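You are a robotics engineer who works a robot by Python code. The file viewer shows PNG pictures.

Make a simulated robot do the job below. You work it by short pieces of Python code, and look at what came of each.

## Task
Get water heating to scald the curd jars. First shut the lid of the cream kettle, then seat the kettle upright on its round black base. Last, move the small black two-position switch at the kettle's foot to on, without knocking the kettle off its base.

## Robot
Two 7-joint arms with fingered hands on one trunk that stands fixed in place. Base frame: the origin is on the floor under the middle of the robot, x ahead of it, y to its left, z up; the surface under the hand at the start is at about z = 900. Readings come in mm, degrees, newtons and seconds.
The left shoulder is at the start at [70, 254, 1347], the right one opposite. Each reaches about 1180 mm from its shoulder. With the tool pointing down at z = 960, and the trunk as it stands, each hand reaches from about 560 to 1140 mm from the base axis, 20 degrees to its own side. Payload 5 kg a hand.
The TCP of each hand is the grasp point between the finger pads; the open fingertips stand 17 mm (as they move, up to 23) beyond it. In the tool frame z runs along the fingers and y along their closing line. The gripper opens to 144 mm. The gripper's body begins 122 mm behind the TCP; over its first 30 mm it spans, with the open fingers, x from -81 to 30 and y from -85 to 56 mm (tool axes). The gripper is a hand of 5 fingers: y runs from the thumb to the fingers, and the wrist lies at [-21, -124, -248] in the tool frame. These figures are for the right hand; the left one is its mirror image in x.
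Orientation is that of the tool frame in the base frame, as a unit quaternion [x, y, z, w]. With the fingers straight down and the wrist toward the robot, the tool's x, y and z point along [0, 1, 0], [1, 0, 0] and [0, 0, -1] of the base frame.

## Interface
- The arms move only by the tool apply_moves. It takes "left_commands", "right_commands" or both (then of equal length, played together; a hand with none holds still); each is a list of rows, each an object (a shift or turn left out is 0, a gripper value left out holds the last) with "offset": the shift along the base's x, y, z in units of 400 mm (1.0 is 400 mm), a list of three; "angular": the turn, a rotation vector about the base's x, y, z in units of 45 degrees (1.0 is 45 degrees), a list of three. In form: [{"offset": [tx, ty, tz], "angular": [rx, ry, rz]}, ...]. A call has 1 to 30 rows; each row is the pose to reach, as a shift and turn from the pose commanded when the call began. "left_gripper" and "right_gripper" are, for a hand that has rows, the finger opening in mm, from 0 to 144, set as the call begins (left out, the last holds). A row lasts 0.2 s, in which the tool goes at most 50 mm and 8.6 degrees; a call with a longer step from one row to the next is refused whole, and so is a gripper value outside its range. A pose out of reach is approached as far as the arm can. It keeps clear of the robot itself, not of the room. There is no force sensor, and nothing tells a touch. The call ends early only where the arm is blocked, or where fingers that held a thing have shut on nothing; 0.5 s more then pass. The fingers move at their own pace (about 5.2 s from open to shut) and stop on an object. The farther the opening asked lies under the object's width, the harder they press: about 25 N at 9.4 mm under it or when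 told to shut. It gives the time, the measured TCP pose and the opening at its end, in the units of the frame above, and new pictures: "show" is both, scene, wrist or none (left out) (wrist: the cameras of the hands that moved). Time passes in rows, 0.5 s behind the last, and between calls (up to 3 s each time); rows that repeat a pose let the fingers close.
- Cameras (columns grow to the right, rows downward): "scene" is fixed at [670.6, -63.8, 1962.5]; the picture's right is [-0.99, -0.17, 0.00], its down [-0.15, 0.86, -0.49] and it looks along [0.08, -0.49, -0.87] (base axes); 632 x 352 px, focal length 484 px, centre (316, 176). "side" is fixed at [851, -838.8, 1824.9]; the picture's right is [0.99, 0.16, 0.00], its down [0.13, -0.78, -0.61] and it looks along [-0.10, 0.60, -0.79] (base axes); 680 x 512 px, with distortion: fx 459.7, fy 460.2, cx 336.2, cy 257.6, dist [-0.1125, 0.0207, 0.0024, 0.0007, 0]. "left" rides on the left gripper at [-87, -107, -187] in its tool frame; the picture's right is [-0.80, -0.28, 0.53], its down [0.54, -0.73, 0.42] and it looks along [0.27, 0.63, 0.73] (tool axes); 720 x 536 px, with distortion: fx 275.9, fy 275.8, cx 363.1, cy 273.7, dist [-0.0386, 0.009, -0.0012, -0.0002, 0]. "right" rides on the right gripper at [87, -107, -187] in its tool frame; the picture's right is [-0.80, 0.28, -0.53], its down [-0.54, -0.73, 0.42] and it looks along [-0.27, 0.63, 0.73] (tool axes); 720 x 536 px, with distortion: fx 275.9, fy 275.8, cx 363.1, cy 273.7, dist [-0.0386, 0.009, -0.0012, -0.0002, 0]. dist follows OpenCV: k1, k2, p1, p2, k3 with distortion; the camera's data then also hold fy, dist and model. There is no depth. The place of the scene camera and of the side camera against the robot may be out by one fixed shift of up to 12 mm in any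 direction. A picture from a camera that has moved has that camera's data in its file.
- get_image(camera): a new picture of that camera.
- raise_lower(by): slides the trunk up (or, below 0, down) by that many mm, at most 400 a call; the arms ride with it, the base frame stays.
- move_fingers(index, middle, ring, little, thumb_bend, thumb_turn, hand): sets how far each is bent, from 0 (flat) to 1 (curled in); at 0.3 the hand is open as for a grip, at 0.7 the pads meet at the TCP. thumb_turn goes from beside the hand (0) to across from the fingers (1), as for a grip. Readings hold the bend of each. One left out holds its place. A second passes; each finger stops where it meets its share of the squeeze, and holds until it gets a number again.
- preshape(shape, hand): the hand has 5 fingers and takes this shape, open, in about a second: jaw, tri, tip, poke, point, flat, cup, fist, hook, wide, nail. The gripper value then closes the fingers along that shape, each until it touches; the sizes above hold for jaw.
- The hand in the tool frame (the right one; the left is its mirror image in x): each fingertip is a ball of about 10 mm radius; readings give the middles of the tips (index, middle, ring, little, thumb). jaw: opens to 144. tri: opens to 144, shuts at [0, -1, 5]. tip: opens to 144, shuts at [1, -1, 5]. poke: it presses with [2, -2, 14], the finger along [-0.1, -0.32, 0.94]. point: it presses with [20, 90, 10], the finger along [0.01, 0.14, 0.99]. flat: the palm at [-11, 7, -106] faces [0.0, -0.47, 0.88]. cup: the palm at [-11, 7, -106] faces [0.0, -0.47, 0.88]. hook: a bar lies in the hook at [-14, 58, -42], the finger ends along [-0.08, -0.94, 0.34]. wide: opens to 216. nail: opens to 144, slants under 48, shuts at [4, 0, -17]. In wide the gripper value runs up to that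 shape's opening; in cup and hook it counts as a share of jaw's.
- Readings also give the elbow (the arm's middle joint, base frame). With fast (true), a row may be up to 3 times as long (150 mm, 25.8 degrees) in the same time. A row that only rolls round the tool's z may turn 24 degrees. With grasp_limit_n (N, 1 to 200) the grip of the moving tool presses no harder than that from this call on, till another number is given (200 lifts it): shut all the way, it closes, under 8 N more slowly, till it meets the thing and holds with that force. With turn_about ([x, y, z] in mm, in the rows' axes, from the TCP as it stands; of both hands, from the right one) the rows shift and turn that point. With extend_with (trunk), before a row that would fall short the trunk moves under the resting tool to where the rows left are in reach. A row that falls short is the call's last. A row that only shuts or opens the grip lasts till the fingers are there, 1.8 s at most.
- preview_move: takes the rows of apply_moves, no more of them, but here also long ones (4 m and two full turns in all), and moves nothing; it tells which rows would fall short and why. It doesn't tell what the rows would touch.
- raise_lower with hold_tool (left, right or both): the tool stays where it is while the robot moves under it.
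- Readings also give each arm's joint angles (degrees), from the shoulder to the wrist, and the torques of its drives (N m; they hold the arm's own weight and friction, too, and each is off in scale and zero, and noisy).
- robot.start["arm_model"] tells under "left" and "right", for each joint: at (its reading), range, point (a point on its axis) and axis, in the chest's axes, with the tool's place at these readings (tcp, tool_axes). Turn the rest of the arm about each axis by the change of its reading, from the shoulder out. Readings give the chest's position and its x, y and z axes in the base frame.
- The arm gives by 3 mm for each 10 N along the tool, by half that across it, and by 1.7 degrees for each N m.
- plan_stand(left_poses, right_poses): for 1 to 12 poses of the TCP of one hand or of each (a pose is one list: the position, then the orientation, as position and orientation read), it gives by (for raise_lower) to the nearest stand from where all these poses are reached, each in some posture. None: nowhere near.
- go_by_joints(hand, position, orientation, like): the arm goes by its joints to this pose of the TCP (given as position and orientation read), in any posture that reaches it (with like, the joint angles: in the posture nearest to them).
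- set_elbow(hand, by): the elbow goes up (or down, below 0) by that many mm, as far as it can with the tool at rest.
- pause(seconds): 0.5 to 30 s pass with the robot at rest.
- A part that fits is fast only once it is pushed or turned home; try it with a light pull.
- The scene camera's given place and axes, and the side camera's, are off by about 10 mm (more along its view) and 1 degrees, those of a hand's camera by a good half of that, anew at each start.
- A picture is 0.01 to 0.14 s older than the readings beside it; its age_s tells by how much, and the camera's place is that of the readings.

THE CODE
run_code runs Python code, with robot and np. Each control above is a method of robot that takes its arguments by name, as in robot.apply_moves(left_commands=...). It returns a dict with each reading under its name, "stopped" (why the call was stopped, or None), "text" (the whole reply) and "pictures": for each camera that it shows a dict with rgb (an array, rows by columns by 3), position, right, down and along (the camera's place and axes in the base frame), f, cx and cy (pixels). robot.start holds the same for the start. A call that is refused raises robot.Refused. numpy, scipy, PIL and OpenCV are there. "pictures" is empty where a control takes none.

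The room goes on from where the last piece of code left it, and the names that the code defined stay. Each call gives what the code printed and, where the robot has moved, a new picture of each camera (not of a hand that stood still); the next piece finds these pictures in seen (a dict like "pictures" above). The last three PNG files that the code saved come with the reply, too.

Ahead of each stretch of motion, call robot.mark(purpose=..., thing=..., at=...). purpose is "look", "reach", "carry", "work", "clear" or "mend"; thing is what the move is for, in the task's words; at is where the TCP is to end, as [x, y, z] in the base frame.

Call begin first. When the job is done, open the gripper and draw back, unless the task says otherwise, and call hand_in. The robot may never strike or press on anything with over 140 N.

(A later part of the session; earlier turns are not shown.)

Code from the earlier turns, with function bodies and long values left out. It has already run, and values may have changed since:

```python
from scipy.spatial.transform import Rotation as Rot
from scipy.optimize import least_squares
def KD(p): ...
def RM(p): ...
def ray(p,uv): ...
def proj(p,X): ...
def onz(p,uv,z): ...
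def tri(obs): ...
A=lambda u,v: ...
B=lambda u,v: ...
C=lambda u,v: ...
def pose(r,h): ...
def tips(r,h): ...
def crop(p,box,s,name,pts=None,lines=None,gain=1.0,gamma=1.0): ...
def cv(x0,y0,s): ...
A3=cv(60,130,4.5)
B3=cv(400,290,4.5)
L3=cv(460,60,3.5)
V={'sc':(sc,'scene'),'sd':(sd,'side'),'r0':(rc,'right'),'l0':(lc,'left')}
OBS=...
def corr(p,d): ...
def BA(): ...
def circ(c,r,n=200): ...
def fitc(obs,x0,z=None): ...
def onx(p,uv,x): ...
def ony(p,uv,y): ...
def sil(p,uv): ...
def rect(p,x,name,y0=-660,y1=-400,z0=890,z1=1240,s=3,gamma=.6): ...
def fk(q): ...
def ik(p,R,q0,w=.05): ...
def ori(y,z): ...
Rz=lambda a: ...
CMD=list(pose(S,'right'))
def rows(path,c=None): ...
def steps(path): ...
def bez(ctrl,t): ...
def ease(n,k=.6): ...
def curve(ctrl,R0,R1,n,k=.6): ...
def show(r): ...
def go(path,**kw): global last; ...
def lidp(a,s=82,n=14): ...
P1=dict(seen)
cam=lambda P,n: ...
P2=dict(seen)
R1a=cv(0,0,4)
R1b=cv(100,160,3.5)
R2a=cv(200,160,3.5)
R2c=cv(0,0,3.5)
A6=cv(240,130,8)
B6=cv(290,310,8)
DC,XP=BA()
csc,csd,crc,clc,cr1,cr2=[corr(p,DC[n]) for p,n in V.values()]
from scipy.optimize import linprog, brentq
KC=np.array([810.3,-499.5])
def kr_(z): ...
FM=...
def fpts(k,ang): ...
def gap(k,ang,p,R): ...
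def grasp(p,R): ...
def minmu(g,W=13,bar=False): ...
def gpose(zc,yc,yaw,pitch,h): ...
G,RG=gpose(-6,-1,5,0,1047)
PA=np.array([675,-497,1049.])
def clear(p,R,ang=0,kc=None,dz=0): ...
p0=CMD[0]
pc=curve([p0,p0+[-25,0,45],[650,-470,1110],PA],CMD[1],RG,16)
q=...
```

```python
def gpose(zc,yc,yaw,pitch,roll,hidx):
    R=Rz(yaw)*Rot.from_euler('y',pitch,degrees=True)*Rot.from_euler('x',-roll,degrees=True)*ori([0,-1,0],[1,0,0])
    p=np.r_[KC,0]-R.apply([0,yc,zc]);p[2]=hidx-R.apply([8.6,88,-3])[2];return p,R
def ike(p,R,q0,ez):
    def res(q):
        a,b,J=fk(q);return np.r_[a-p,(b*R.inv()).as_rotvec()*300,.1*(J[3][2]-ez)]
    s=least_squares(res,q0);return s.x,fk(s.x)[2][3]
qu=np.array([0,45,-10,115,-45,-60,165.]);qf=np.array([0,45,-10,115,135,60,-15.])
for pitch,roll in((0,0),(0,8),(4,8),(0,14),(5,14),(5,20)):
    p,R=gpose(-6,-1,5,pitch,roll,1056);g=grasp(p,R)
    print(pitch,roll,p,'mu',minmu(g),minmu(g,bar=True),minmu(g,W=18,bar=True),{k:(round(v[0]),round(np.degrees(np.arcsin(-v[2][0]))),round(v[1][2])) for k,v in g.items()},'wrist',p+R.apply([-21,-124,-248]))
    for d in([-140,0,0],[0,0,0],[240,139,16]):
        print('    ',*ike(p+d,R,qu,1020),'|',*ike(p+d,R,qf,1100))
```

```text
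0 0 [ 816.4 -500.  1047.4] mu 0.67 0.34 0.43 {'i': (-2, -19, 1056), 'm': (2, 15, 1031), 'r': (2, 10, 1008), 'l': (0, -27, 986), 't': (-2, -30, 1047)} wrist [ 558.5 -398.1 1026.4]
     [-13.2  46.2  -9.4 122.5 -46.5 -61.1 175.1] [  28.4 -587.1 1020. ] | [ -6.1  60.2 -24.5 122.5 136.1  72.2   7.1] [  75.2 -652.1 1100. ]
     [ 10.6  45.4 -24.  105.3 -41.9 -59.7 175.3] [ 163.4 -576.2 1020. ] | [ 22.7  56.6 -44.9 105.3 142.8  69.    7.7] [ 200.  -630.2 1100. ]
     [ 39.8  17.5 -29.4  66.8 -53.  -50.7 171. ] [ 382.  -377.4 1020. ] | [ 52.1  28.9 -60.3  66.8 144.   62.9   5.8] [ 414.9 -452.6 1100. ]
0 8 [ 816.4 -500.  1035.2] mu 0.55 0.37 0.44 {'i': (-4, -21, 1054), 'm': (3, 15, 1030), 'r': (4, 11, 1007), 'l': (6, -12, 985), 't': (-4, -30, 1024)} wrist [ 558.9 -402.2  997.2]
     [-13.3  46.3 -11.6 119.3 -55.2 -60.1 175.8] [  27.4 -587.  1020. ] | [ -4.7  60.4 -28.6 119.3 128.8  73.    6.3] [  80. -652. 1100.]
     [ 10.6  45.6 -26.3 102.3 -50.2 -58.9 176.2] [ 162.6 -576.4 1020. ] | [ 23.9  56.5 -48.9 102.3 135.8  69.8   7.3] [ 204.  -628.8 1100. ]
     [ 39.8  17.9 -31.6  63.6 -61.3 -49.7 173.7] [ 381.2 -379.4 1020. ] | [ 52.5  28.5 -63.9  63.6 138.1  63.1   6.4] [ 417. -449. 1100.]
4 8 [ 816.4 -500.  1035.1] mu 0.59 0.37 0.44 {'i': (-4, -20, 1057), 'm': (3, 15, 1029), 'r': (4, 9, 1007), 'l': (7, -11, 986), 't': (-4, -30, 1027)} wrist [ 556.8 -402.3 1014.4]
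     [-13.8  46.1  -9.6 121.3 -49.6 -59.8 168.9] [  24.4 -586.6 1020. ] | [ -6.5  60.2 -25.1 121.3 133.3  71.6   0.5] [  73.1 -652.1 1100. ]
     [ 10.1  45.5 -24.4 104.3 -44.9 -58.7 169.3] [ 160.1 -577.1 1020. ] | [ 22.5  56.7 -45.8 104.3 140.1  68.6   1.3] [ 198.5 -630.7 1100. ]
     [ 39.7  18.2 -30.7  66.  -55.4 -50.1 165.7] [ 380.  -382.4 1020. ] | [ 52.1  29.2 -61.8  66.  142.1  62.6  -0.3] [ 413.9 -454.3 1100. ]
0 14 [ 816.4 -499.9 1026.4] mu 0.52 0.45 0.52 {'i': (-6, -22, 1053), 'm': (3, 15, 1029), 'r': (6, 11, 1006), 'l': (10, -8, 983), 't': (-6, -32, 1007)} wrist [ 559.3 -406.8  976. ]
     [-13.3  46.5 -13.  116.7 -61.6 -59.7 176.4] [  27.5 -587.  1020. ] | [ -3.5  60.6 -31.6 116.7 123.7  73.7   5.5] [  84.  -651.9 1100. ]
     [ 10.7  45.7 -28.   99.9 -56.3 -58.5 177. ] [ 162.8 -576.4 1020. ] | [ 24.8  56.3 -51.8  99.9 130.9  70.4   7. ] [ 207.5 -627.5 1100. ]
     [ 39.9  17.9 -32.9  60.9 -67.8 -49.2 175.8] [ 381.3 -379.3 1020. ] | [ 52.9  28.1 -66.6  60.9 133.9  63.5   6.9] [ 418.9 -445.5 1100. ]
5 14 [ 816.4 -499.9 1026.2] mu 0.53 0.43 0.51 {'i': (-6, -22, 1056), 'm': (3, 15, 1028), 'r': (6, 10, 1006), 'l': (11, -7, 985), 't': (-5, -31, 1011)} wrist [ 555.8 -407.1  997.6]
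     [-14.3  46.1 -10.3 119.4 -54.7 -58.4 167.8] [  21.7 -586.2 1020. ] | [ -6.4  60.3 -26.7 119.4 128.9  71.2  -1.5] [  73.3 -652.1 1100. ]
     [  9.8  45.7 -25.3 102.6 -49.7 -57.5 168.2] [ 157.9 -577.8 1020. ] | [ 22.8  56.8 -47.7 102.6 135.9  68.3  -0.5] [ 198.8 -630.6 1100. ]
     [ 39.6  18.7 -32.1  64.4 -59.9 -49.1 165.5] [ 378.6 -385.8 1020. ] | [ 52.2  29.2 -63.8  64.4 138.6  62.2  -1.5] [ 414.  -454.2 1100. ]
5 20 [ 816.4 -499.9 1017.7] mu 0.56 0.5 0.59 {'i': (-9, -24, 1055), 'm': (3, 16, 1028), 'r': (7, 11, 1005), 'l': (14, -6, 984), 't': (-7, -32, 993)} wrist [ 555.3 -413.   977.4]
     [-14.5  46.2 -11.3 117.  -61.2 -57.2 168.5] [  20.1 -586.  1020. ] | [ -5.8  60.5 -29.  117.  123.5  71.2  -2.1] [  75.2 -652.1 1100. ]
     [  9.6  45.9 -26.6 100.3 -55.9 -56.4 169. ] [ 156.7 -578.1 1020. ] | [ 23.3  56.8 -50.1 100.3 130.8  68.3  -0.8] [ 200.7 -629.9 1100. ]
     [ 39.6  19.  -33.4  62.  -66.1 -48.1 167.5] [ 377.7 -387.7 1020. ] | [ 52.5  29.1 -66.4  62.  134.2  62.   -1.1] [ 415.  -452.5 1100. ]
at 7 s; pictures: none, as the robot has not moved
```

```python
G,RG=gpose(-6,-3,5,5,5,1056)
g=grasp(G,RG);print(G,minmu(g),minmu(g,bar=True),{k:(round(v[0]),round(np.degrees(np.arcsin(-v[2][0]))),round(v[1][2])) for k,v in g.items()})
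PA=G+[-140,0,10]
pc=curve([p0,p0+[-25,0,45],[650,-470,1110],PA],CMD[1],RG,16)
qt,el=ike(PA,RG,qu,1005);print(qt,el)
q=np.array(last['right_joint angles'])
for n,(p,R) in enumerate(pc[:7]):
    q,e=ik(p,R,q)
    if n in(3,6):
        print('from row',n+1)
        for t in np.linspace(0,1,11):
            a,b,J=fk(q+(qt-q)*t);print('  ',a,clear(a,b),'z',np.round(b.apply([0,0,1]),2).tolist(),J[3],J[5])
print(robot.preview_move(right_commands=rows(pc+curve([PA,G],RG,RG,4)+curve([G,G+[0,0,60],G+[240,139,70],G+[240,139,16]],RG,RG,8)))['text'])
```

```text
[ 816.5 -502.  1039.6] 0.64 0.34 {'i': (-2, -17, 1058), 'm': (4, 15, 1029), 'r': (4, 9, 1007), 'l': (7, -11, 987), 't': (-4, -30, 1036)}
[-14.2  43.   -5.1 123.7 -43.7 -58.3 162.8] [  18.8 -570.3 1005. ]
from row 4
   [ 700.5 -435.  1134.4] [  21.5  144.4 1112.1] z [0.27, 0.1, -0.96] [ 252.8 -636.  1547.6] [ 540.5 -375.8 1354.4]
   [ 709.6 -483.4 1136.6] [  34.   119.3 1110.7] z [0.4, 0.11, -0.91] [ 213.8 -670.7 1505.9] [ 525.9 -422.1 1336.6]
   [ 712.3 -525.2 1133.4] [  52.6  104.7 1105.1] z [0.51, 0.12, -0.85] [ 176.  -696.7 1457.9] [ 508.7 -460.4 1312. ]
   [ 710.2 -558.5 1125.3] [  63.6   93.9 1095.6] z [0.62, 0.13, -0.78] [ 140.4 -713.6 1404.7] [ 490.2 -489.5 1281.4]
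   [ 705.1 -582.2 1113.3] [  61.9   79.  1083.2] z [0.71, 0.12, -0.7] [ 108.1 -721.  1347.5] [ 471.9 -508.4 1246.2]
   [ 698.6 -595.2 1098.5] [  61.3   60.8 1068.9] z [0.78, 0.12, -0.61] [  79.9 -718.7 1287.8] [ 454.9 -516.6 1208.1]
   [ 691.8 -597.2 1082.9] [  61.    37.6 1051.6] z [0.85, 0.12, -0.51] [  56.7 -706.7 1227. ] [ 440.4 -513.9 1168.8]
   [ 685.9 -588.2 1068.2] [  59.9   16.3 1029.4] z [0.9, 0.11, -0.41] [  38.8 -685.4 1166.7] [ 429.1 -500.4 1130.3]
   [ 681.3 -568.6 1056.4] [  59.9    7.8 1010.2] z [0.95, 0.1, -0.31] [  26.5 -655.1 1108.6] [ 421.3 -476.7 1094.7]
   [ 678.3 -539.4 1049.6] [ 65.3  11.6 996.1] z [0.98, 0.1, -0.2] [  19.9 -616.4 1054.2] [ 417.2 -443.6 1063.7]
   [ 676.5 -502.  1049.6] [ 69.2  42.8 989.3] z [0.99, 0.09, -0.09] [  18.8 -570.3 1005. ] [ 416.8 -402.2 1039.3]
from row 7
   [ 682.5 -448.1 1130.1] [  37.   131.6 1102.6] z [0.56, 0.17, -0.81] [ 197.5 -689.8 1462.6] [ 467.4 -393.3 1298.2]
   [ 688.3 -483.5 1134.8] [  49.6  114.3 1106.5] z [0.65, 0.17, -0.74] [ 162.9 -706.8 1423.6] [ 459.8 -424.4 1282.5]
   [ 689.8 -514.7 1134.9] [  67.   101.9 1106.4] z [0.73, 0.16, -0.67] [ 130.6 -717.4 1380.7] [ 450.8 -450.3 1262.4]
   [ 688.2 -540.3 1130.7] [  80.6   91.7 1102.4] z [0.79, 0.15, -0.59] [ 101.5 -721.3 1334.7] [ 441.2 -470.  1238.3]
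   [ 684.6 -559.2 1122.5] [  75.9   78.7 1090.6] z [0.84, 0.14, -0.52] [  76.1 -718.6 1286.5] [ 431.9 -482.9 1210.9]
   [ 680.3 -570.6 1111. ] [  75.1   62.2 1073.8] z [0.89, 0.13, -0.44] [  54.9 -709.2 1236.9] [ 423.7 -488.5 1181.2]
   [ 676.3 -573.8 1097.5] [  73.2   45.5 1055.1] z [0.92, 0.12, -0.37] [  38.2 -693.3 1187.1] [ 417.3 -486.5 1150.3]
   [ 673.5 -568.5 1083.1] [  71.4   31.8 1035.8] z [0.95, 0.1, -0.3] [  26.2 -671.1 1138. ] [ 413.1 -476.7 1119.4]
   [ 672.4 -554.6 1069.2] [  70.4   20.6 1017.4] z [0.97, 0.1, -0.23] [  19.1 -642.9 1090.6] [ 411.6 -459.1 1089.7]
   [ 673.4 -532.3 1057.6] [  72.2   22.3 1001.4] z [0.98, 0.09, -0.16] [  16.7 -609.1 1045.9] [ 412.8 -434.2 1062.5]
   [ 676.5 -502.  1049.6] [ 69.2  42.8 989.3] z [0.99, 0.09, -0.09] [  18.8 -570.3 1005. ] [ 416.8 -402.2 1039.3]
right hand would fall short: row 11, 12, 13, 14, 15, 16, 17, 18, 19, 20, 21, 22, 23, 24, 25, 26, 27, 28 (row 11: joint 1, 7 at its end (1 is at the shoulder); short by 5.0 mm and 3.0 degrees; another posture of the arm reaches the last pose; with extend_with the robot looks for a place from which the rows are in reach)
right fingertips at the last pose, as now bent (base frame): [[1068.0, -441.0, 1072.0], [1067.0, -444.0, 1048.0], [1060.0, -448.0, 1025.0], [1031.0, -449.0, 1006.0], [1051.0, -279.0, 1049.0]]
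at 7 s; pictures: scene, side
```

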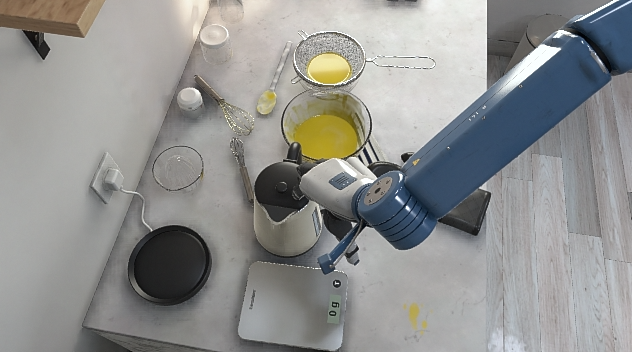

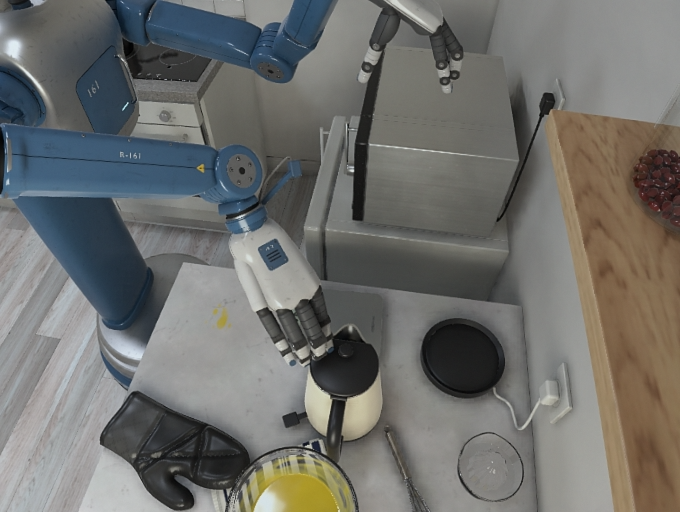

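```python
HA=np.array([0,.6077,.794])
tail=curve([PA,G],RG,RG,3)+curve([G,G+[0,0,60],G+[240,139,70],G+[240,139,16]],RG,RG,6)
def lagpath(ctrl,lag,n=18):
    base=curve(ctrl,CMD[1],RG,n,.5)
    return [(p,R*Rot.from_rotvec(-HA*np.radians(lag*6.75*t*t*(1-t)))) for (p,R),t in zip(base,ease(n,.5))]
for nm,ctrl in dict(a=[p0,p0+[-25,0,45],[650,-470,1110],PA],b=[p0,p0+[-40,-10,40],[650,-500,1060],PA],c=[p0,p0+[-25,-60,50],[670,-580,1110],PA]).items():
  for lag in(0,8,16,25):
    pc=lagpath(ctrl,lag)
    print(nm,lag,steps(pc).max(0),np.min([clear(*x) for x in pc[1:]],0),robot.preview_move(right_commands=rows(pc+tail))['text'].split('\n')[0][:230])
```

```text
a 0 [11.4  6.3] [ 10.3  42.8 989.3] right hand would fall short: row 13, 14, 15, 16, 17, 18, 19, 20, 21, 22, 23, 24, 25, 26, 27 (row 13: joint 1, 7 at its end (1 is at the shoulder); short by 10.0 mm and 5.0 degrees; another posture of the arm reaches the last pose;
a 8 [11.4  6.1] [ 10.4  42.8 989.3] right hand would fall short: row 14, 15, 16, 17, 18, 19, 20, 21, 22, 23, 24, 25, 26, 27 (row 14: joint 1, 7 at its end (1 is at the shoulder); short by 12.0 mm and 7.0 degrees; another posture of the arm reaches the last pose; wit
a 16 [11.4  7.3] [ 10.4  42.8 989.3] right hand would fall short: row 14, 15, 16, 17, 18, 19, 20, 21, 22, 23, 24, 25, 26, 27 (row 14: joint 1, 7 at its end (1 is at the shoulder); short by 4.0 mm and 2.0 degrees; another posture of the arm reaches the last pose; with
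a 25 [11.4  9. ] [ 10.5  42.8 989.3] right hand would fall short: row 15, 16, 17, 18, 19, 20, 21, 22, 23, 24, 25, 26, 27 (row 15: joint 1, 7 at its end (1 is at the shoulder); short by 8.0 mm and 6.0 degrees; another posture of the arm reaches the last pose; with ext
b 0 [11.6  6.3] [  8.6  42.8 989.3] right hand would fall short: row 13, 14, 15, 16, 17, 18, 19, 20, 21, 22, 23, 24, 25, 26, 27 (row 13: joint 1, 7 at its end (1 is at the shoulder); short by 10.0 mm and 7.0 degrees; another posture of the arm reaches the last pose;
b 8 [11.6  6.1] [  8.7  42.8 989.3] right hand would fall short: row 13, 14, 15, 16, 17, 18, 19, 20, 21, 22, 23, 24, 25, 26, 27 (row 13: joint 1, 7 at its end (1 is at the shoulder); short by 3.0 mm and 2.0 degrees; another posture of the arm reaches the last pose; 
b 16 [11.6  7.3] [  8.8  42.8 989.3] right hand would fall short: row 14, 15, 16, 17, 18, 19, 20, 21, 22, 23, 24, 25, 26, 27 (row 14: joint 1, 7 at its end (1 is at the shoulder); short by 5.0 mm and 4.0 degrees; another posture of the arm reaches the last pose; with
b 25 [11.6  9. ] [  8.8  42.8 989.3] right hand would fall short: row 15, 16, 17, 18, 19, 20, 21, 22, 23, 24, 25, 26, 27 (row 15: joint 1, 7 at its end (1 is at the shoulder); short by 6.0 mm and 8.0 degrees; another posture of the arm reaches the last pose; with ext
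c 0 [12.3  6.3] [ 11.2  34.5 989.3] every row is in reach
c 8 [12.3  6.1] [ 11.3  35.9 989.3] every row is in reach
c 16 [12.3  7.3] [ 11.4  37.7 989.3] every row is in reach
c 25 [12.3  9. ] [ 11.5  38.4 989.3] right hand would fall short: row 15, 16, 17, 18, 19, 20, 21, 22, 23, 24, 25, 26, 27 (row 15: joint 1, 7 at its end (1 is at the shoulder); short by 6.0 mm and 4.0 degrees; another posture of the arm reaches the last pose; with ext
at 7 s; pictures: scene, side
```

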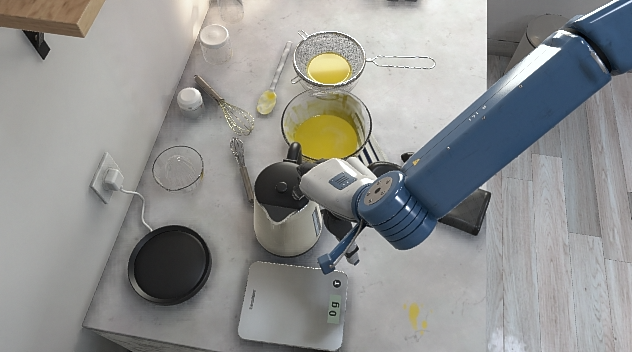

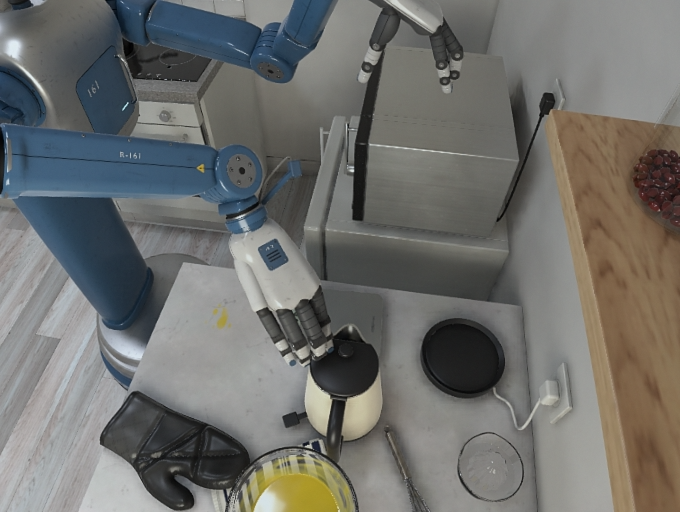

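```python
pc=lagpath([p0,p0+[-25,-70,50],[660,-585,1110],PA],4)
t=robot.preview_move(right_commands=rows(pc+tail))['text'];print(t,np.min([clear(*x) for x in pc[1:]],0))
if t.startswith('every'):
    robot.mark(purpose='reach',thing='cream kettle',at=G.tolist())
    r3=go(pc)
```

```text
every row is in reach
right fingertips at the last pose, as now bent (base frame): [[1068.0, -441.0, 1072.0], [1067.0, -444.0, 1048.0], [1060.0, -448.0, 1025.0], [1031.0, -449.0, 1006.0], [1051.0, -279.0, 1049.0]] [ 11.3  35.2 989.3]
stopped None
clock 11.3
right_position [675.0, -499.9, 1050.1]
right_orientation [0.736, 0.062, 0.674, 0.002]
right_gripper_width 143.6
right_bend [0.3, 0.3, 0.3, 0.3, 0.3, 0.97]
right_fingertips [[8.2, 81.1, 5.3], [-15.8, 81.9, 6.4], [-39.4, 83.9, -0.3], [-61.0, 80.0, -26.5], [-0.2, -82.7, 3.4]]
right_joint angles [-15.3, 36.6, -0.7, 125.3, -43.4, -54.7, 156.2]
right_joint torques [10.37, 18.84, 10.67, 15.62, -2.92, 0.75, -0.52]
right_elbow [3.2, -532.7, 971.5]
chest position [7.4, -1.9, 1345.4]
err [-1.5  2.1  0.5] [-0.   0.2 -0.4]
at 11 s; pictures: scene, right, side
```

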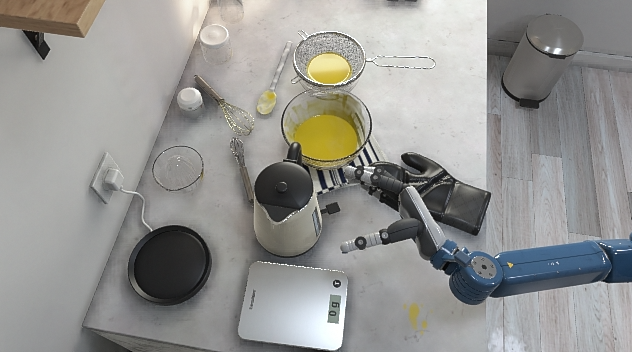

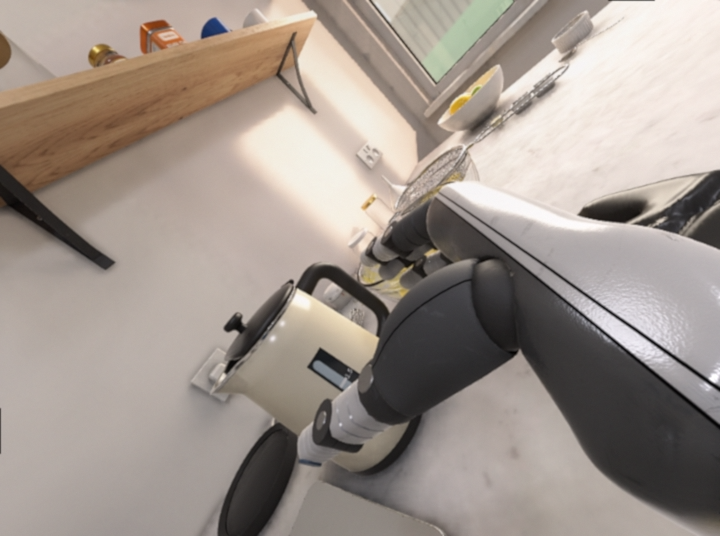

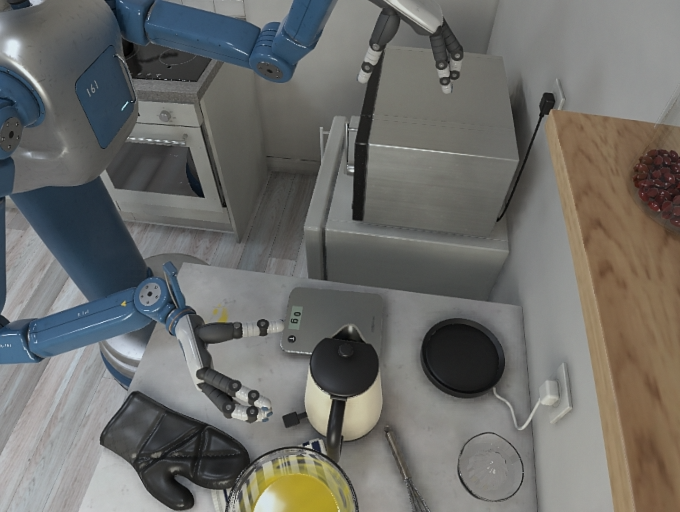

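```python
P3=dict(seen)
r4=robot.preshape(shape='wide',hand='right');show(r4)
def snap(names=('scene','side','right')): return {n:robot.get_image(camera=n)['pictures'][n] for n in names}
P4=snap()
rect(cam(P4,'right'),810,'a.png',y0=-680,y1=-400,z1=1150,s=4,gamma=.8)
crop(cam(P4,'side'),(150,290,400,480),4.5,'b.png',tips(r4,'right'),gamma=.7)
crop(cam(P3,'side'),(150,290,400,480),4.5,'c.png',tips(r3,'right'),gamma=.7)
```

```text
stopped None
clock 12.2
right_position [674.9, -499.8, 1050.2]
right_orientation [0.736, 0.063, 0.674, 0.003]
right_gripper_width 213.0
right_bend [0.14, 0.18, 0.12, 0.01, 0.0, 1.0]
right_fingertips [[8.9, 116.2, -23.6], [-16.1, 111.5, -19.0], [-38.0, 117.2, -28.3], [-64.8, 108.5, -51.3], [-0.2, -119.3, -21.3]]
right_joint angles [-15.3, 36.7, -0.7, 125.4, -43.4, -54.8, 156.1]
right_joint torques [10.62, 18.63, 11.33, 15.71, -2.87, 0.8, -0.66]
right_elbow [3.2, -532.7, 971.5]
chest position [7.4, -1.7, 1345.4]
err [-1.6  2.2  0.6] [-0.2  0.2 -0.3]
at 12 s; pictures: scene, right, side, a.png, b.png, c.png
```

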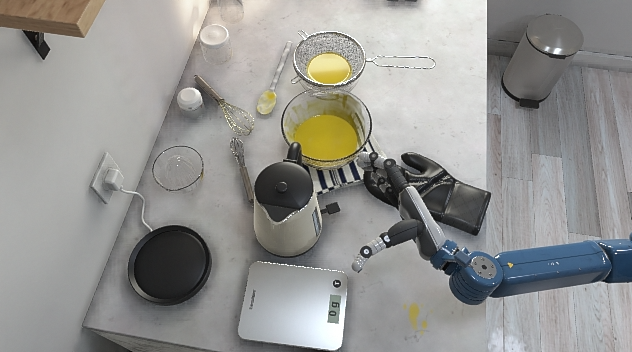

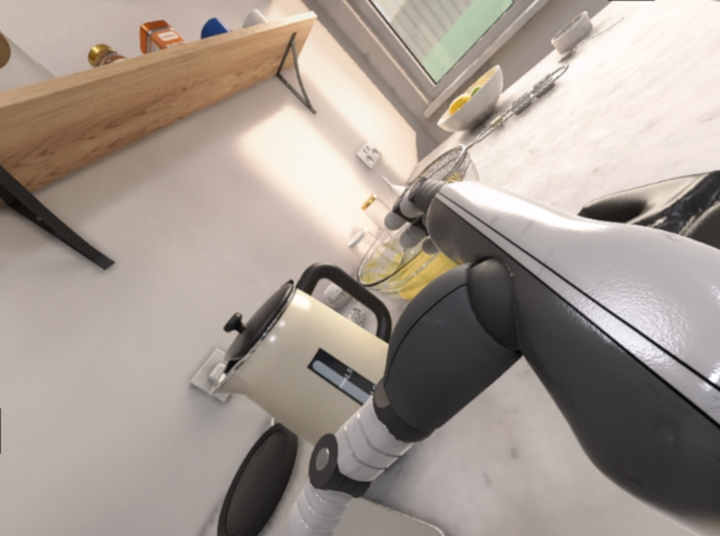

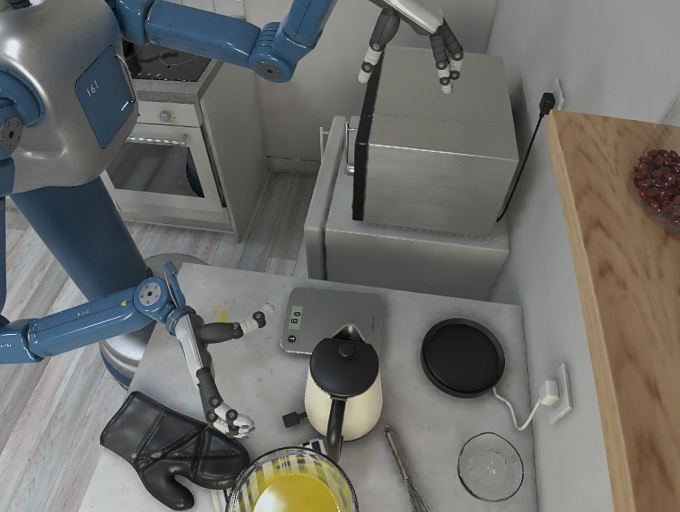

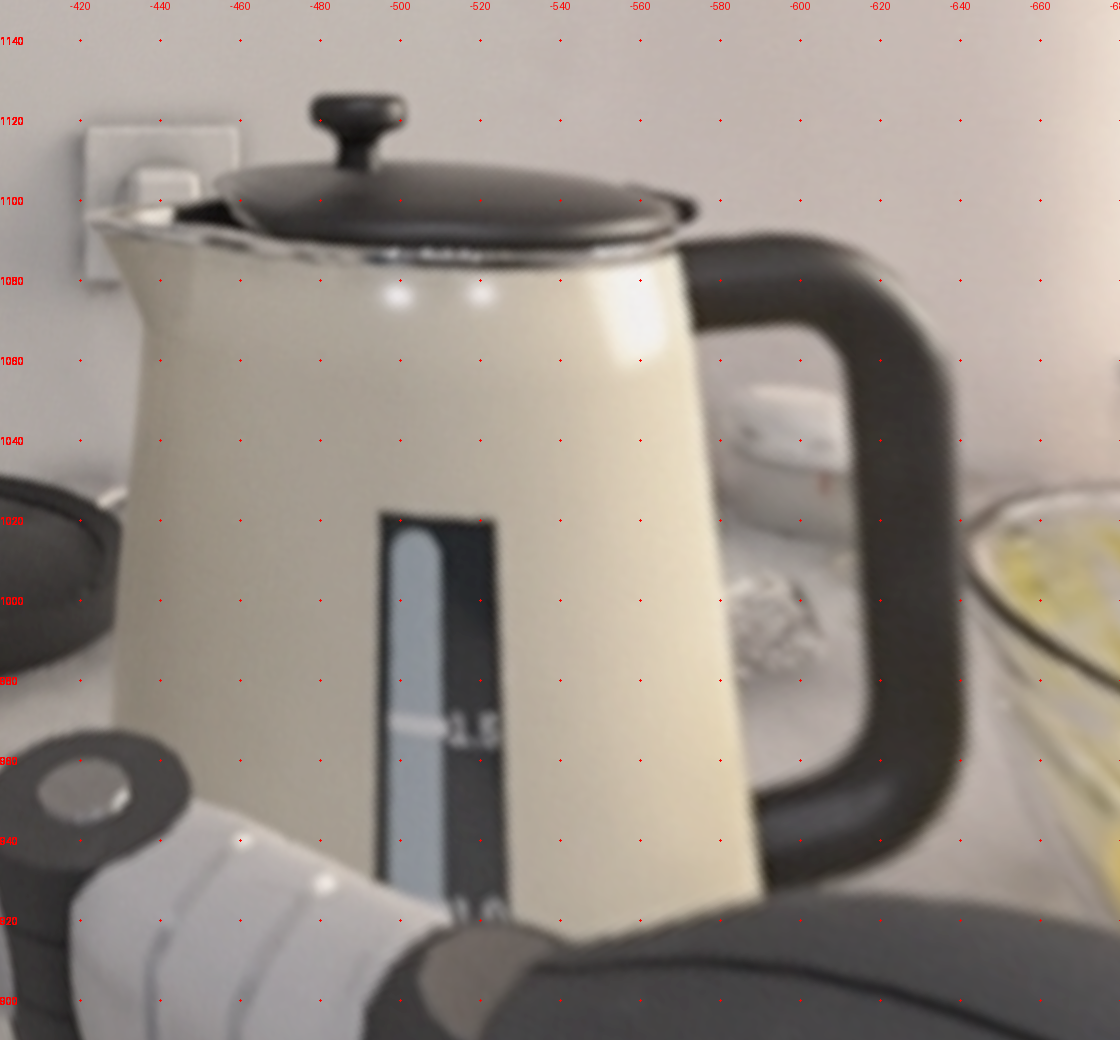

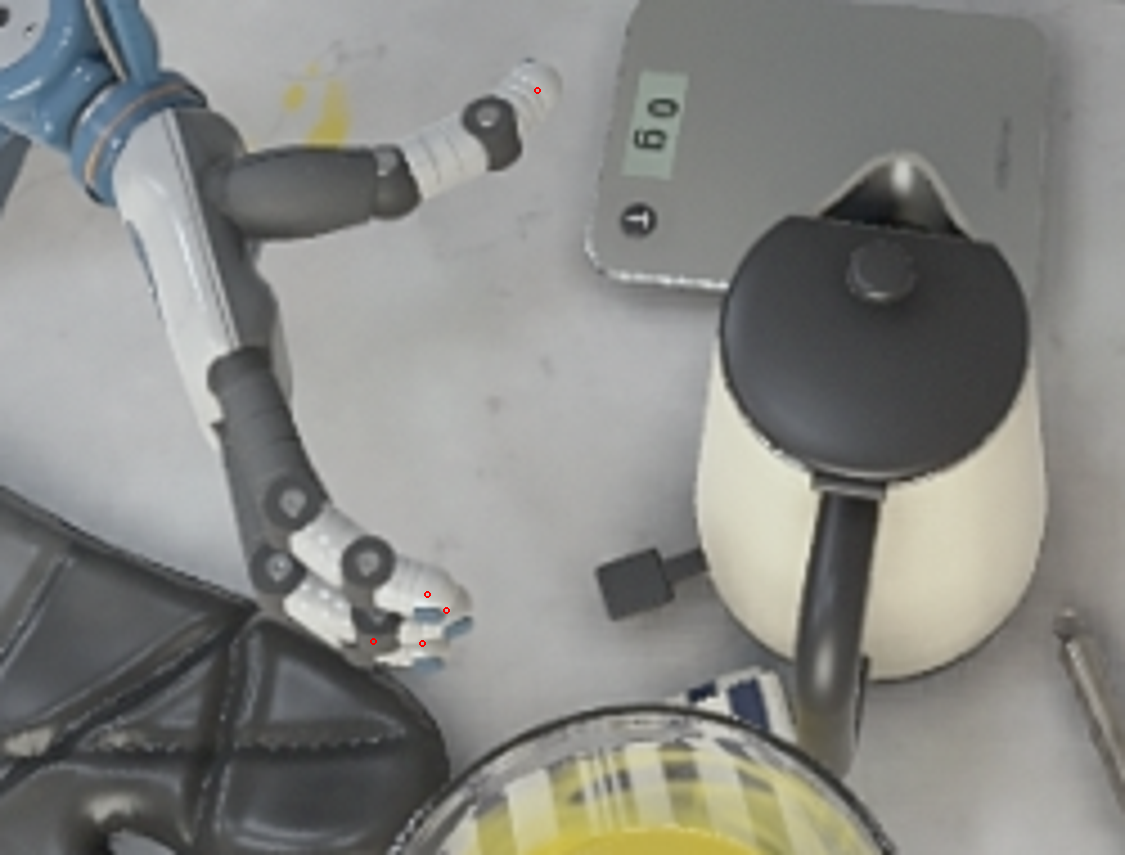

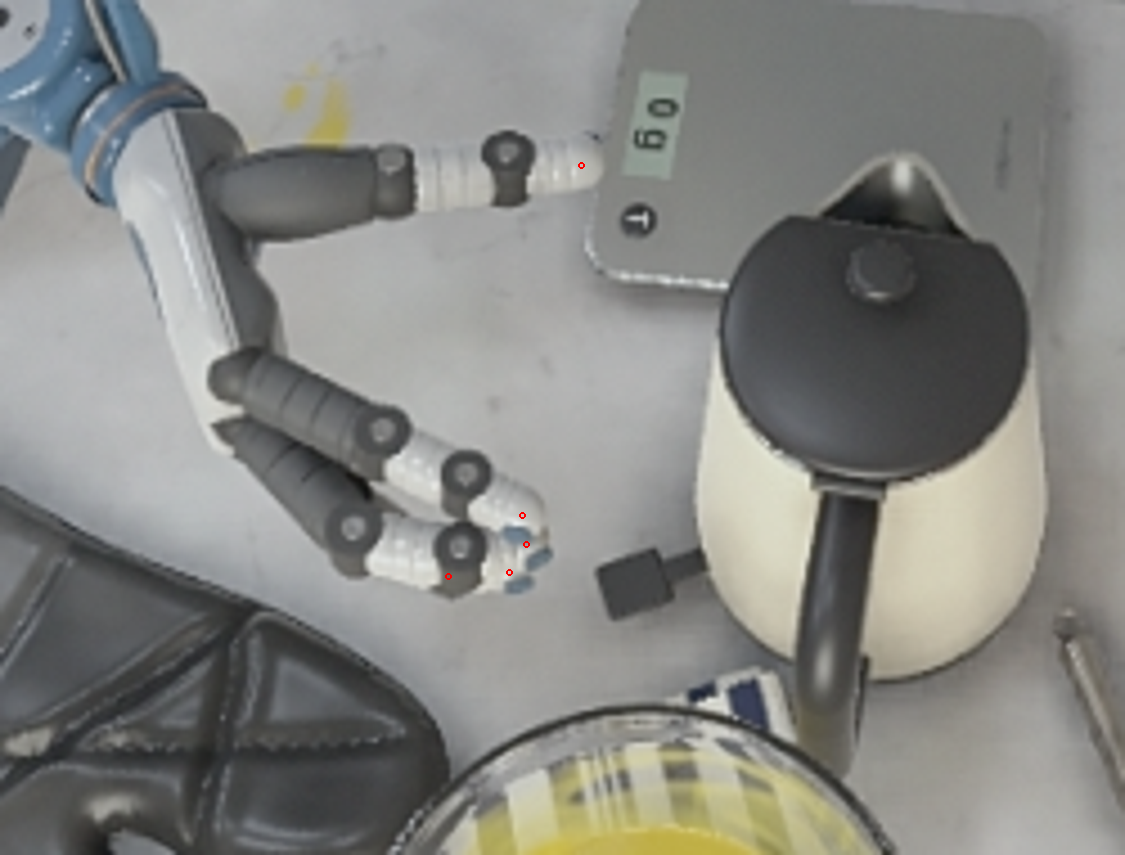

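```python
B7=cv(150,290,4.5)
def intool(P,r,uv,xt):
    p,R=pose(r,'right');o,d=ray(cam(P,'side'),uv);o=R.inv().apply(o-p);d=R.inv().apply(d);return o+d*(xt-o[0])/d[0]
for n,a,b,xt in[('iMCP',(235,375),(238,372),12),('iPIP',(383,430),(292,500),22),('iDIP',(467,473),(366,562),19),('itip',(520,510),(425,590),9),('mPIP',(352,527),(278,567),-3),('mDIP',(460,547),(372,618),-6),('tPIP',(393,158),(388,160),18),('tDIP',(509,152),(487,117),13),('ttip',(577,162),(535,87),0)]:
    print(n,intool(P3,r3,B7(*a),xt),intool(P4,r4,B7(*b),xt))
c4=cam(P4,'right')
for y,z in[(-436,1060),(-433,1040),(-428.5,1000),(-574,1060),(-576.5,1040),(-581.5,1000),(-587,960)]: print(sil(c4,proj(c4,[810,y,z])[0]))
```

```text
iMCP [  12.    39.8 -114. ] [  12.    38.6 -113. ]
iPIP [ 22.   59.9 -50.9] [ 22.   92.3 -78. ]
iDIP [ 19.   71.7 -16.9] [ 19.  111.1 -46.7]
itip [ 9.  79.4  4.1] [  9.  114.8 -25. ]
mPIP [ -3.   88.7 -58.7] [ -3.  108.1 -82.4]
mDIP [ -6.   90.2 -17.3] [ -6.  121.9 -44.3]
tPIP [ 18.  -63.6 -72.9] [ 18.  -62.2 -74.7]
tDIP [ 13.  -76.6 -26.4] [ 13.  -92.9 -38.7]
ttip [  0.  -84.1   1.4] [   0.  -120.6  -22.8]
(np.float64(63.1), np.float64(1058.4))
(np.float64(66.2), np.float64(1038.1))
(np.float64(70.7), np.float64(997.6))
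(np.float64(66.1), np.float64(1067.5))
(np.float64(68.1), np.float64(1049.8))
(np.float64(72.0), np.float64(1014.9))
(np.float64(76.3), np.float64(980.8))
at 12 s; pictures: none, as the robot has not moved
```

```python
KC=np.array([810.,-500.7])
def kr_(z): return np.interp(z,[901,920,950,997,1050,1076,1096],[78,78.5,77,72.4,66.2,63,59.5])
BIAS=np.array([-1.8,2.2,1.0])
Gm,RG=gpose(-8,3.5,2,5,5,1056);G=Gm-BIAS;print(Gm)
PB=G+[-42,0,-1]
pd=curve([CMD[0],CMD[0]+[15,16,-4],PB+[-40,8,0],PB],CMD[1],RG,11,.8)
robot.mark(purpose='reach',thing='cream kettle',at=G.tolist())
r5=go(pd,right_gripper=162)
P5=snap()
crop(cam(P5,'side'),(200,300,400,480),5,'a.png',tips(r5,'right'),gamma=.7)
crop(cam(P5,'scene'),(230,120,410,280),6,'b.png',tips(r5,'right'),gamma=.7)
crop(cam(P5,'right'),(150,170,480,500),3,'c.png',tips(r5,'right'),gamma=.8)
print(tips(r5,'right'))
```

```text
[ 817.8 -496.9 1039.6]
stopped None
clock 15.4
right_position [776.3, -497.4, 1038.9]
right_orientation [0.736, 0.045, 0.676, 0.018]
right_gripper_width 159.7
right_bend [0.27, 0.27, 0.26, 0.23, 0.16, 0.97]
right_fingertips [[7.9, 91.7, -0.6], [-16.4, 91.2, 1.3], [-39.0, 92.0, -5.2], [-61.4, 86.9, -31.0], [0.4, -91.6, -1.5]]
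right_joint angles [-0.1, 28.9, -4.9, 112.2, -45.4, -52.3, 151.1]
right_joint torques [17.98, 15.63, 9.01, 15.75, -2.77, 1.16, -0.37]
right_elbow [107.2, -478.9, 933.4]
chest position [6.9, -3.3, 1346.9]
err [-1.3  1.7  1.3] [-0. -0. -0.]
[[ 780.2 -588.  1054.8]
 [ 780.1 -589.6 1030.5]
 [ 771.7 -592.7 1008.7]
 [ 744.  -590.5  988.2]
 [ 771.  -406.2 1031.4]]
at 15 s; pictures: scene, right, side, a.png, b.png, c.png
```

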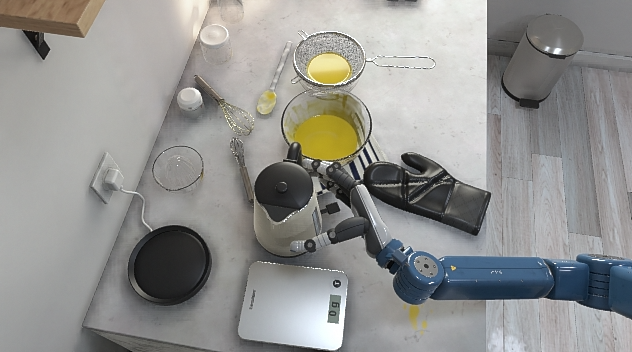

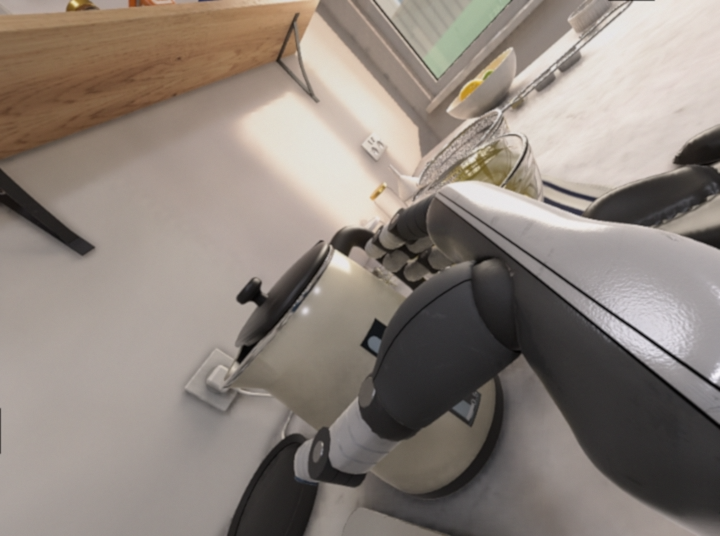

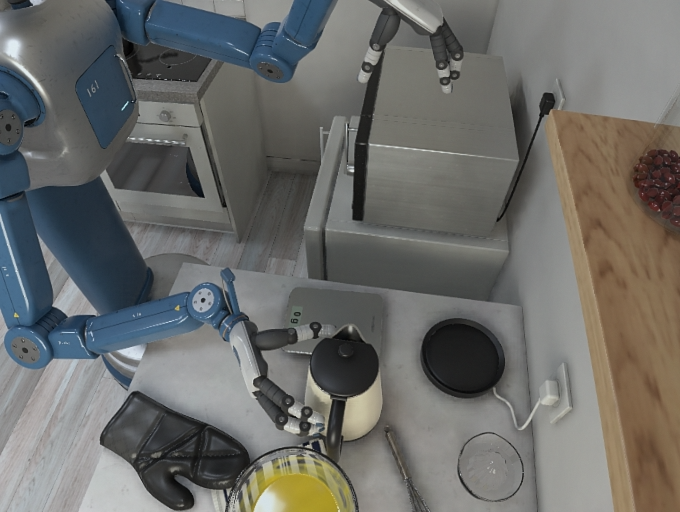

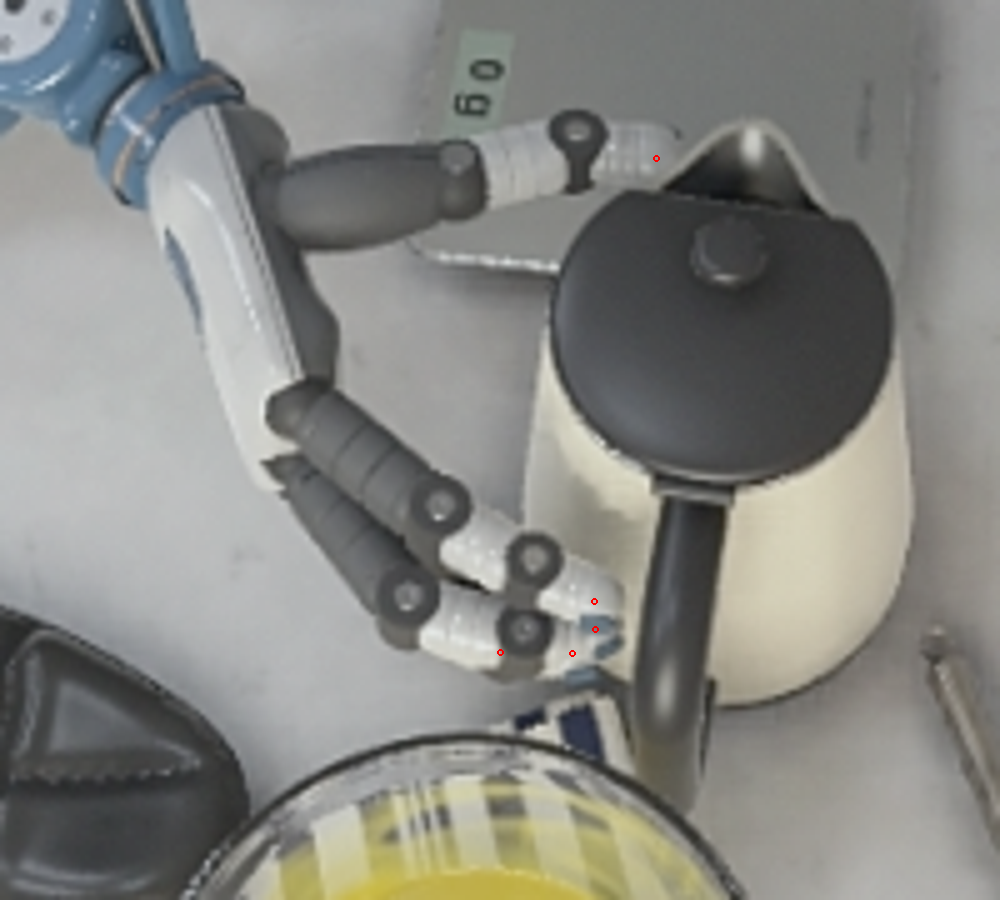

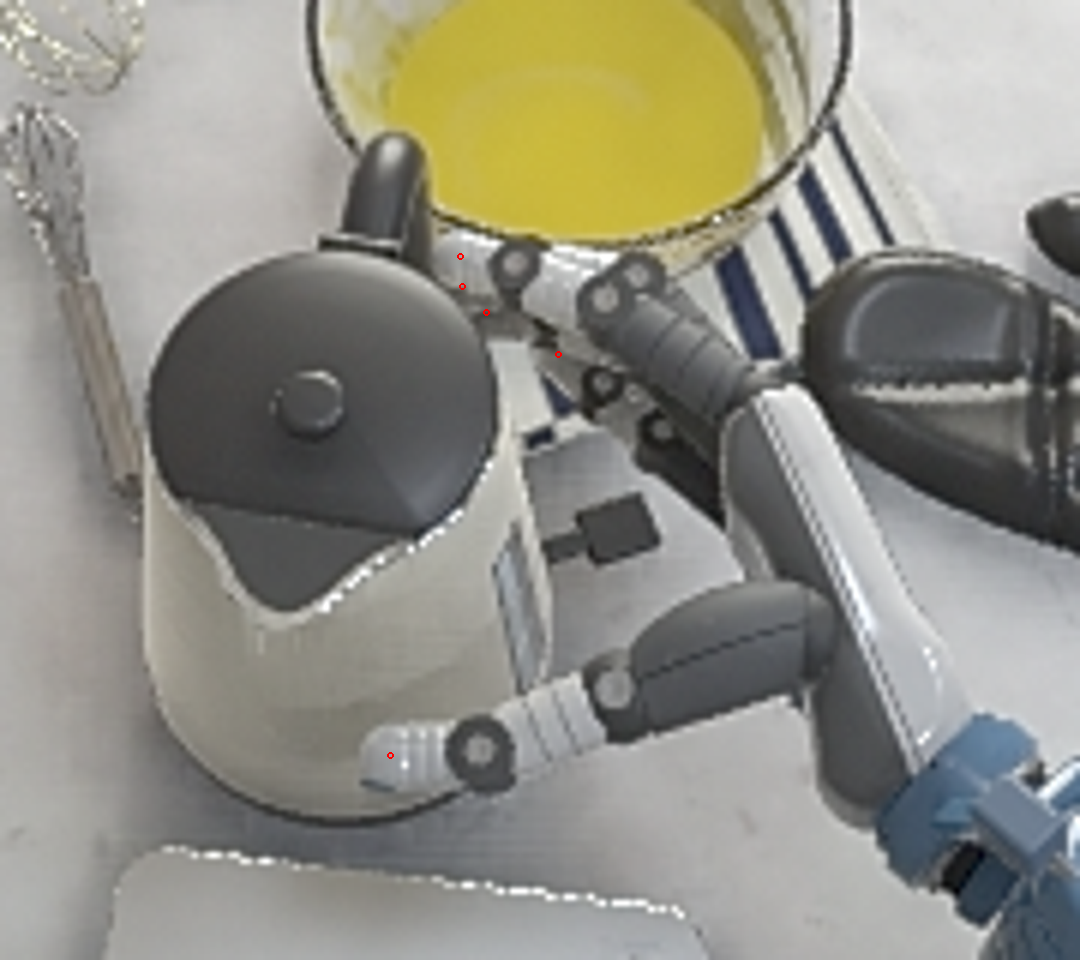

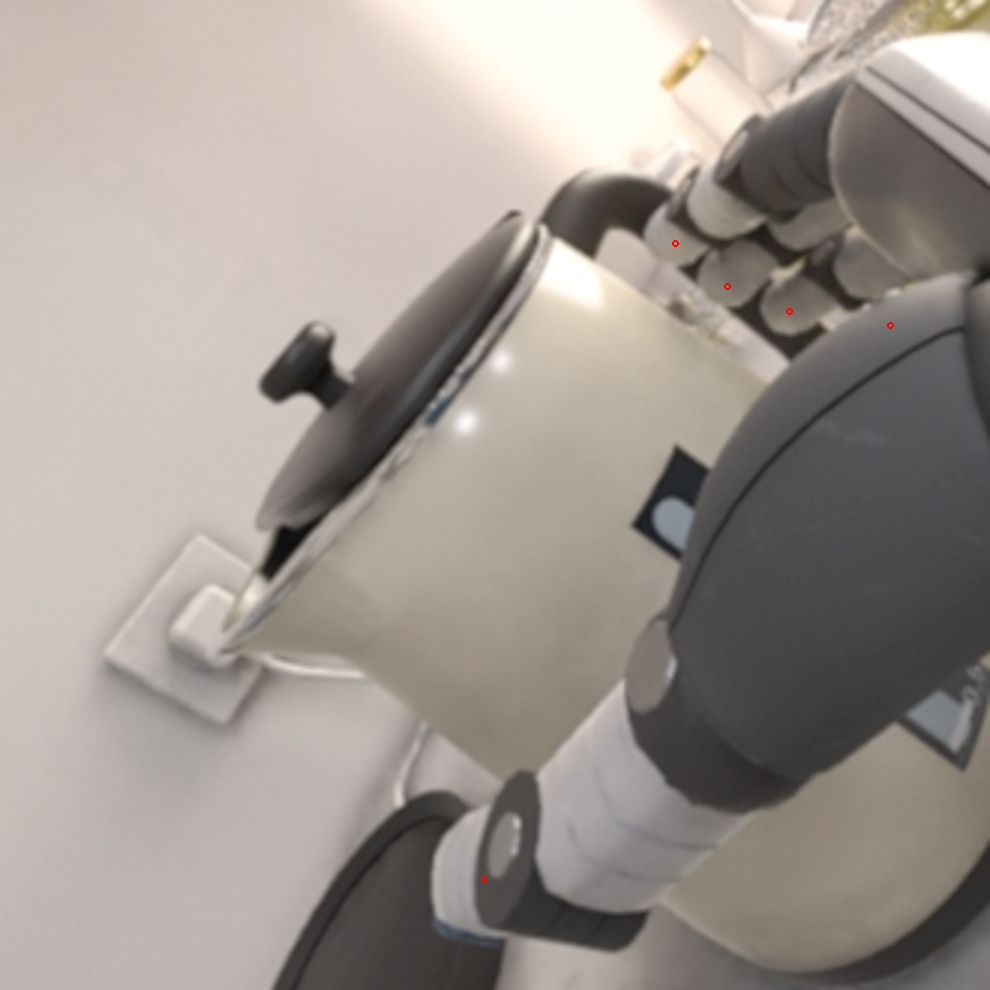

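```python
q5=np.array(r5['right_joint angles']);print(fk(q5)[0],fk(q5)[2][3])
DV=np.array([240,140.5,16])
for up in(0,30,45,60):
  print('up',up)
  for f,dz in((0,0),(.5,40),(.8,40),(1,16)):
    p=Gm+DV*[f,f,0]+[0,0,dz-up];q,el=ike(p,RG,q5,700);J=fk(q)[2]+[0,0,up]
    seg=np.r_[np.linspace(J[2],J[3],20),np.linspace(J[3],J[4],10),np.linspace(J[4],J[5],20)]
    d=np.hypot(np.maximum(356-seg[:,0],0),np.maximum(seg[:,2]-901,0)).min()
    print('  ',f,q,J[3],round(d))
crop(cam(P5,'side'),(0,230,260,420),4,'a.png',fk(q5)[2][2:],gamma=.7)
```

```text
[ 769.8 -495.7 1045.1] [ 103.7 -476.8  936.1]
up 0
   0 [  7.8   2.1  14.6 105.4 -41.2 -31.3 120.2] [ 166.7 -279.   888.9] 32
   0.5 [ 21.8   2.1   5.2  92.  -52.9 -37.6 129.9] [ 275.3 -273.6  926.1] 38
   0.8 [ 30.1   0.8   1.3  79.  -62.1 -38.3 139.6] [ 334.5 -260.5  960.1] 61
   1 [ 35.8  -0.4  -0.6  66.4 -72.  -37.5 151.4] [ 371.5 -249.5  988.2] 82
up 30
   0 [  6.8   1.8  14.7 102.6 -45.9 -28.5 125.6] [ 158.5 -276.8  917.1] 48
   0.5 [ 20.7   2.    5.2  89.5 -56.9 -35.6 134.8] [ 267.2 -272.8  952.2] 60
   0.8 [ 29.2   0.8   1.3  76.4 -66.2 -36.7 144.8] [ 328.6 -260.3  986.2] 86
   1 [ 35.3  -0.4  -0.6  63.2 -76.6 -36.5 157.2] [ 368.7 -249.5 1015.8] 101
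up 45
   0 [  6.4   1.7  14.7 101.1 -48.6 -27.2 128.6] [ 155.  -275.9  931.4] 57
   0.5 [ 20.2   1.9   5.3  88.2 -59.  -34.6 137.5] [ 263.8 -272.4  965.6] 71
   0.8 [ 28.9   0.7   1.3  74.9 -68.4 -36.1 147.5] [ 326.3 -260.2  999.6] 98
   1 [ 35.2  -0.4  -0.6  61.4 -79.1 -36.1 160.3] [ 367.9 -249.5 1030.2] 110
up 60
   0 [  6.    1.6  14.7  99.5 -51.6 -25.9 132. ] [ 152.1 -275.1  945.9] 65
   0.5 [ 19.8   1.9   5.3  86.7 -61.4 -33.7 140.3] [ 260.7 -272.1  979.2] 82
   0.8 [ 28.6   0.7   1.4  73.4 -70.8 -35.4 150.4] [ 324.3 -260.2 1013.3] 107
   1 [ 35.2  -0.4  -0.6  59.6 -81.7 -35.8 163.5] [ 367.6 -249.6 1044.9] 120
at 15 s; pictures: a.png
```

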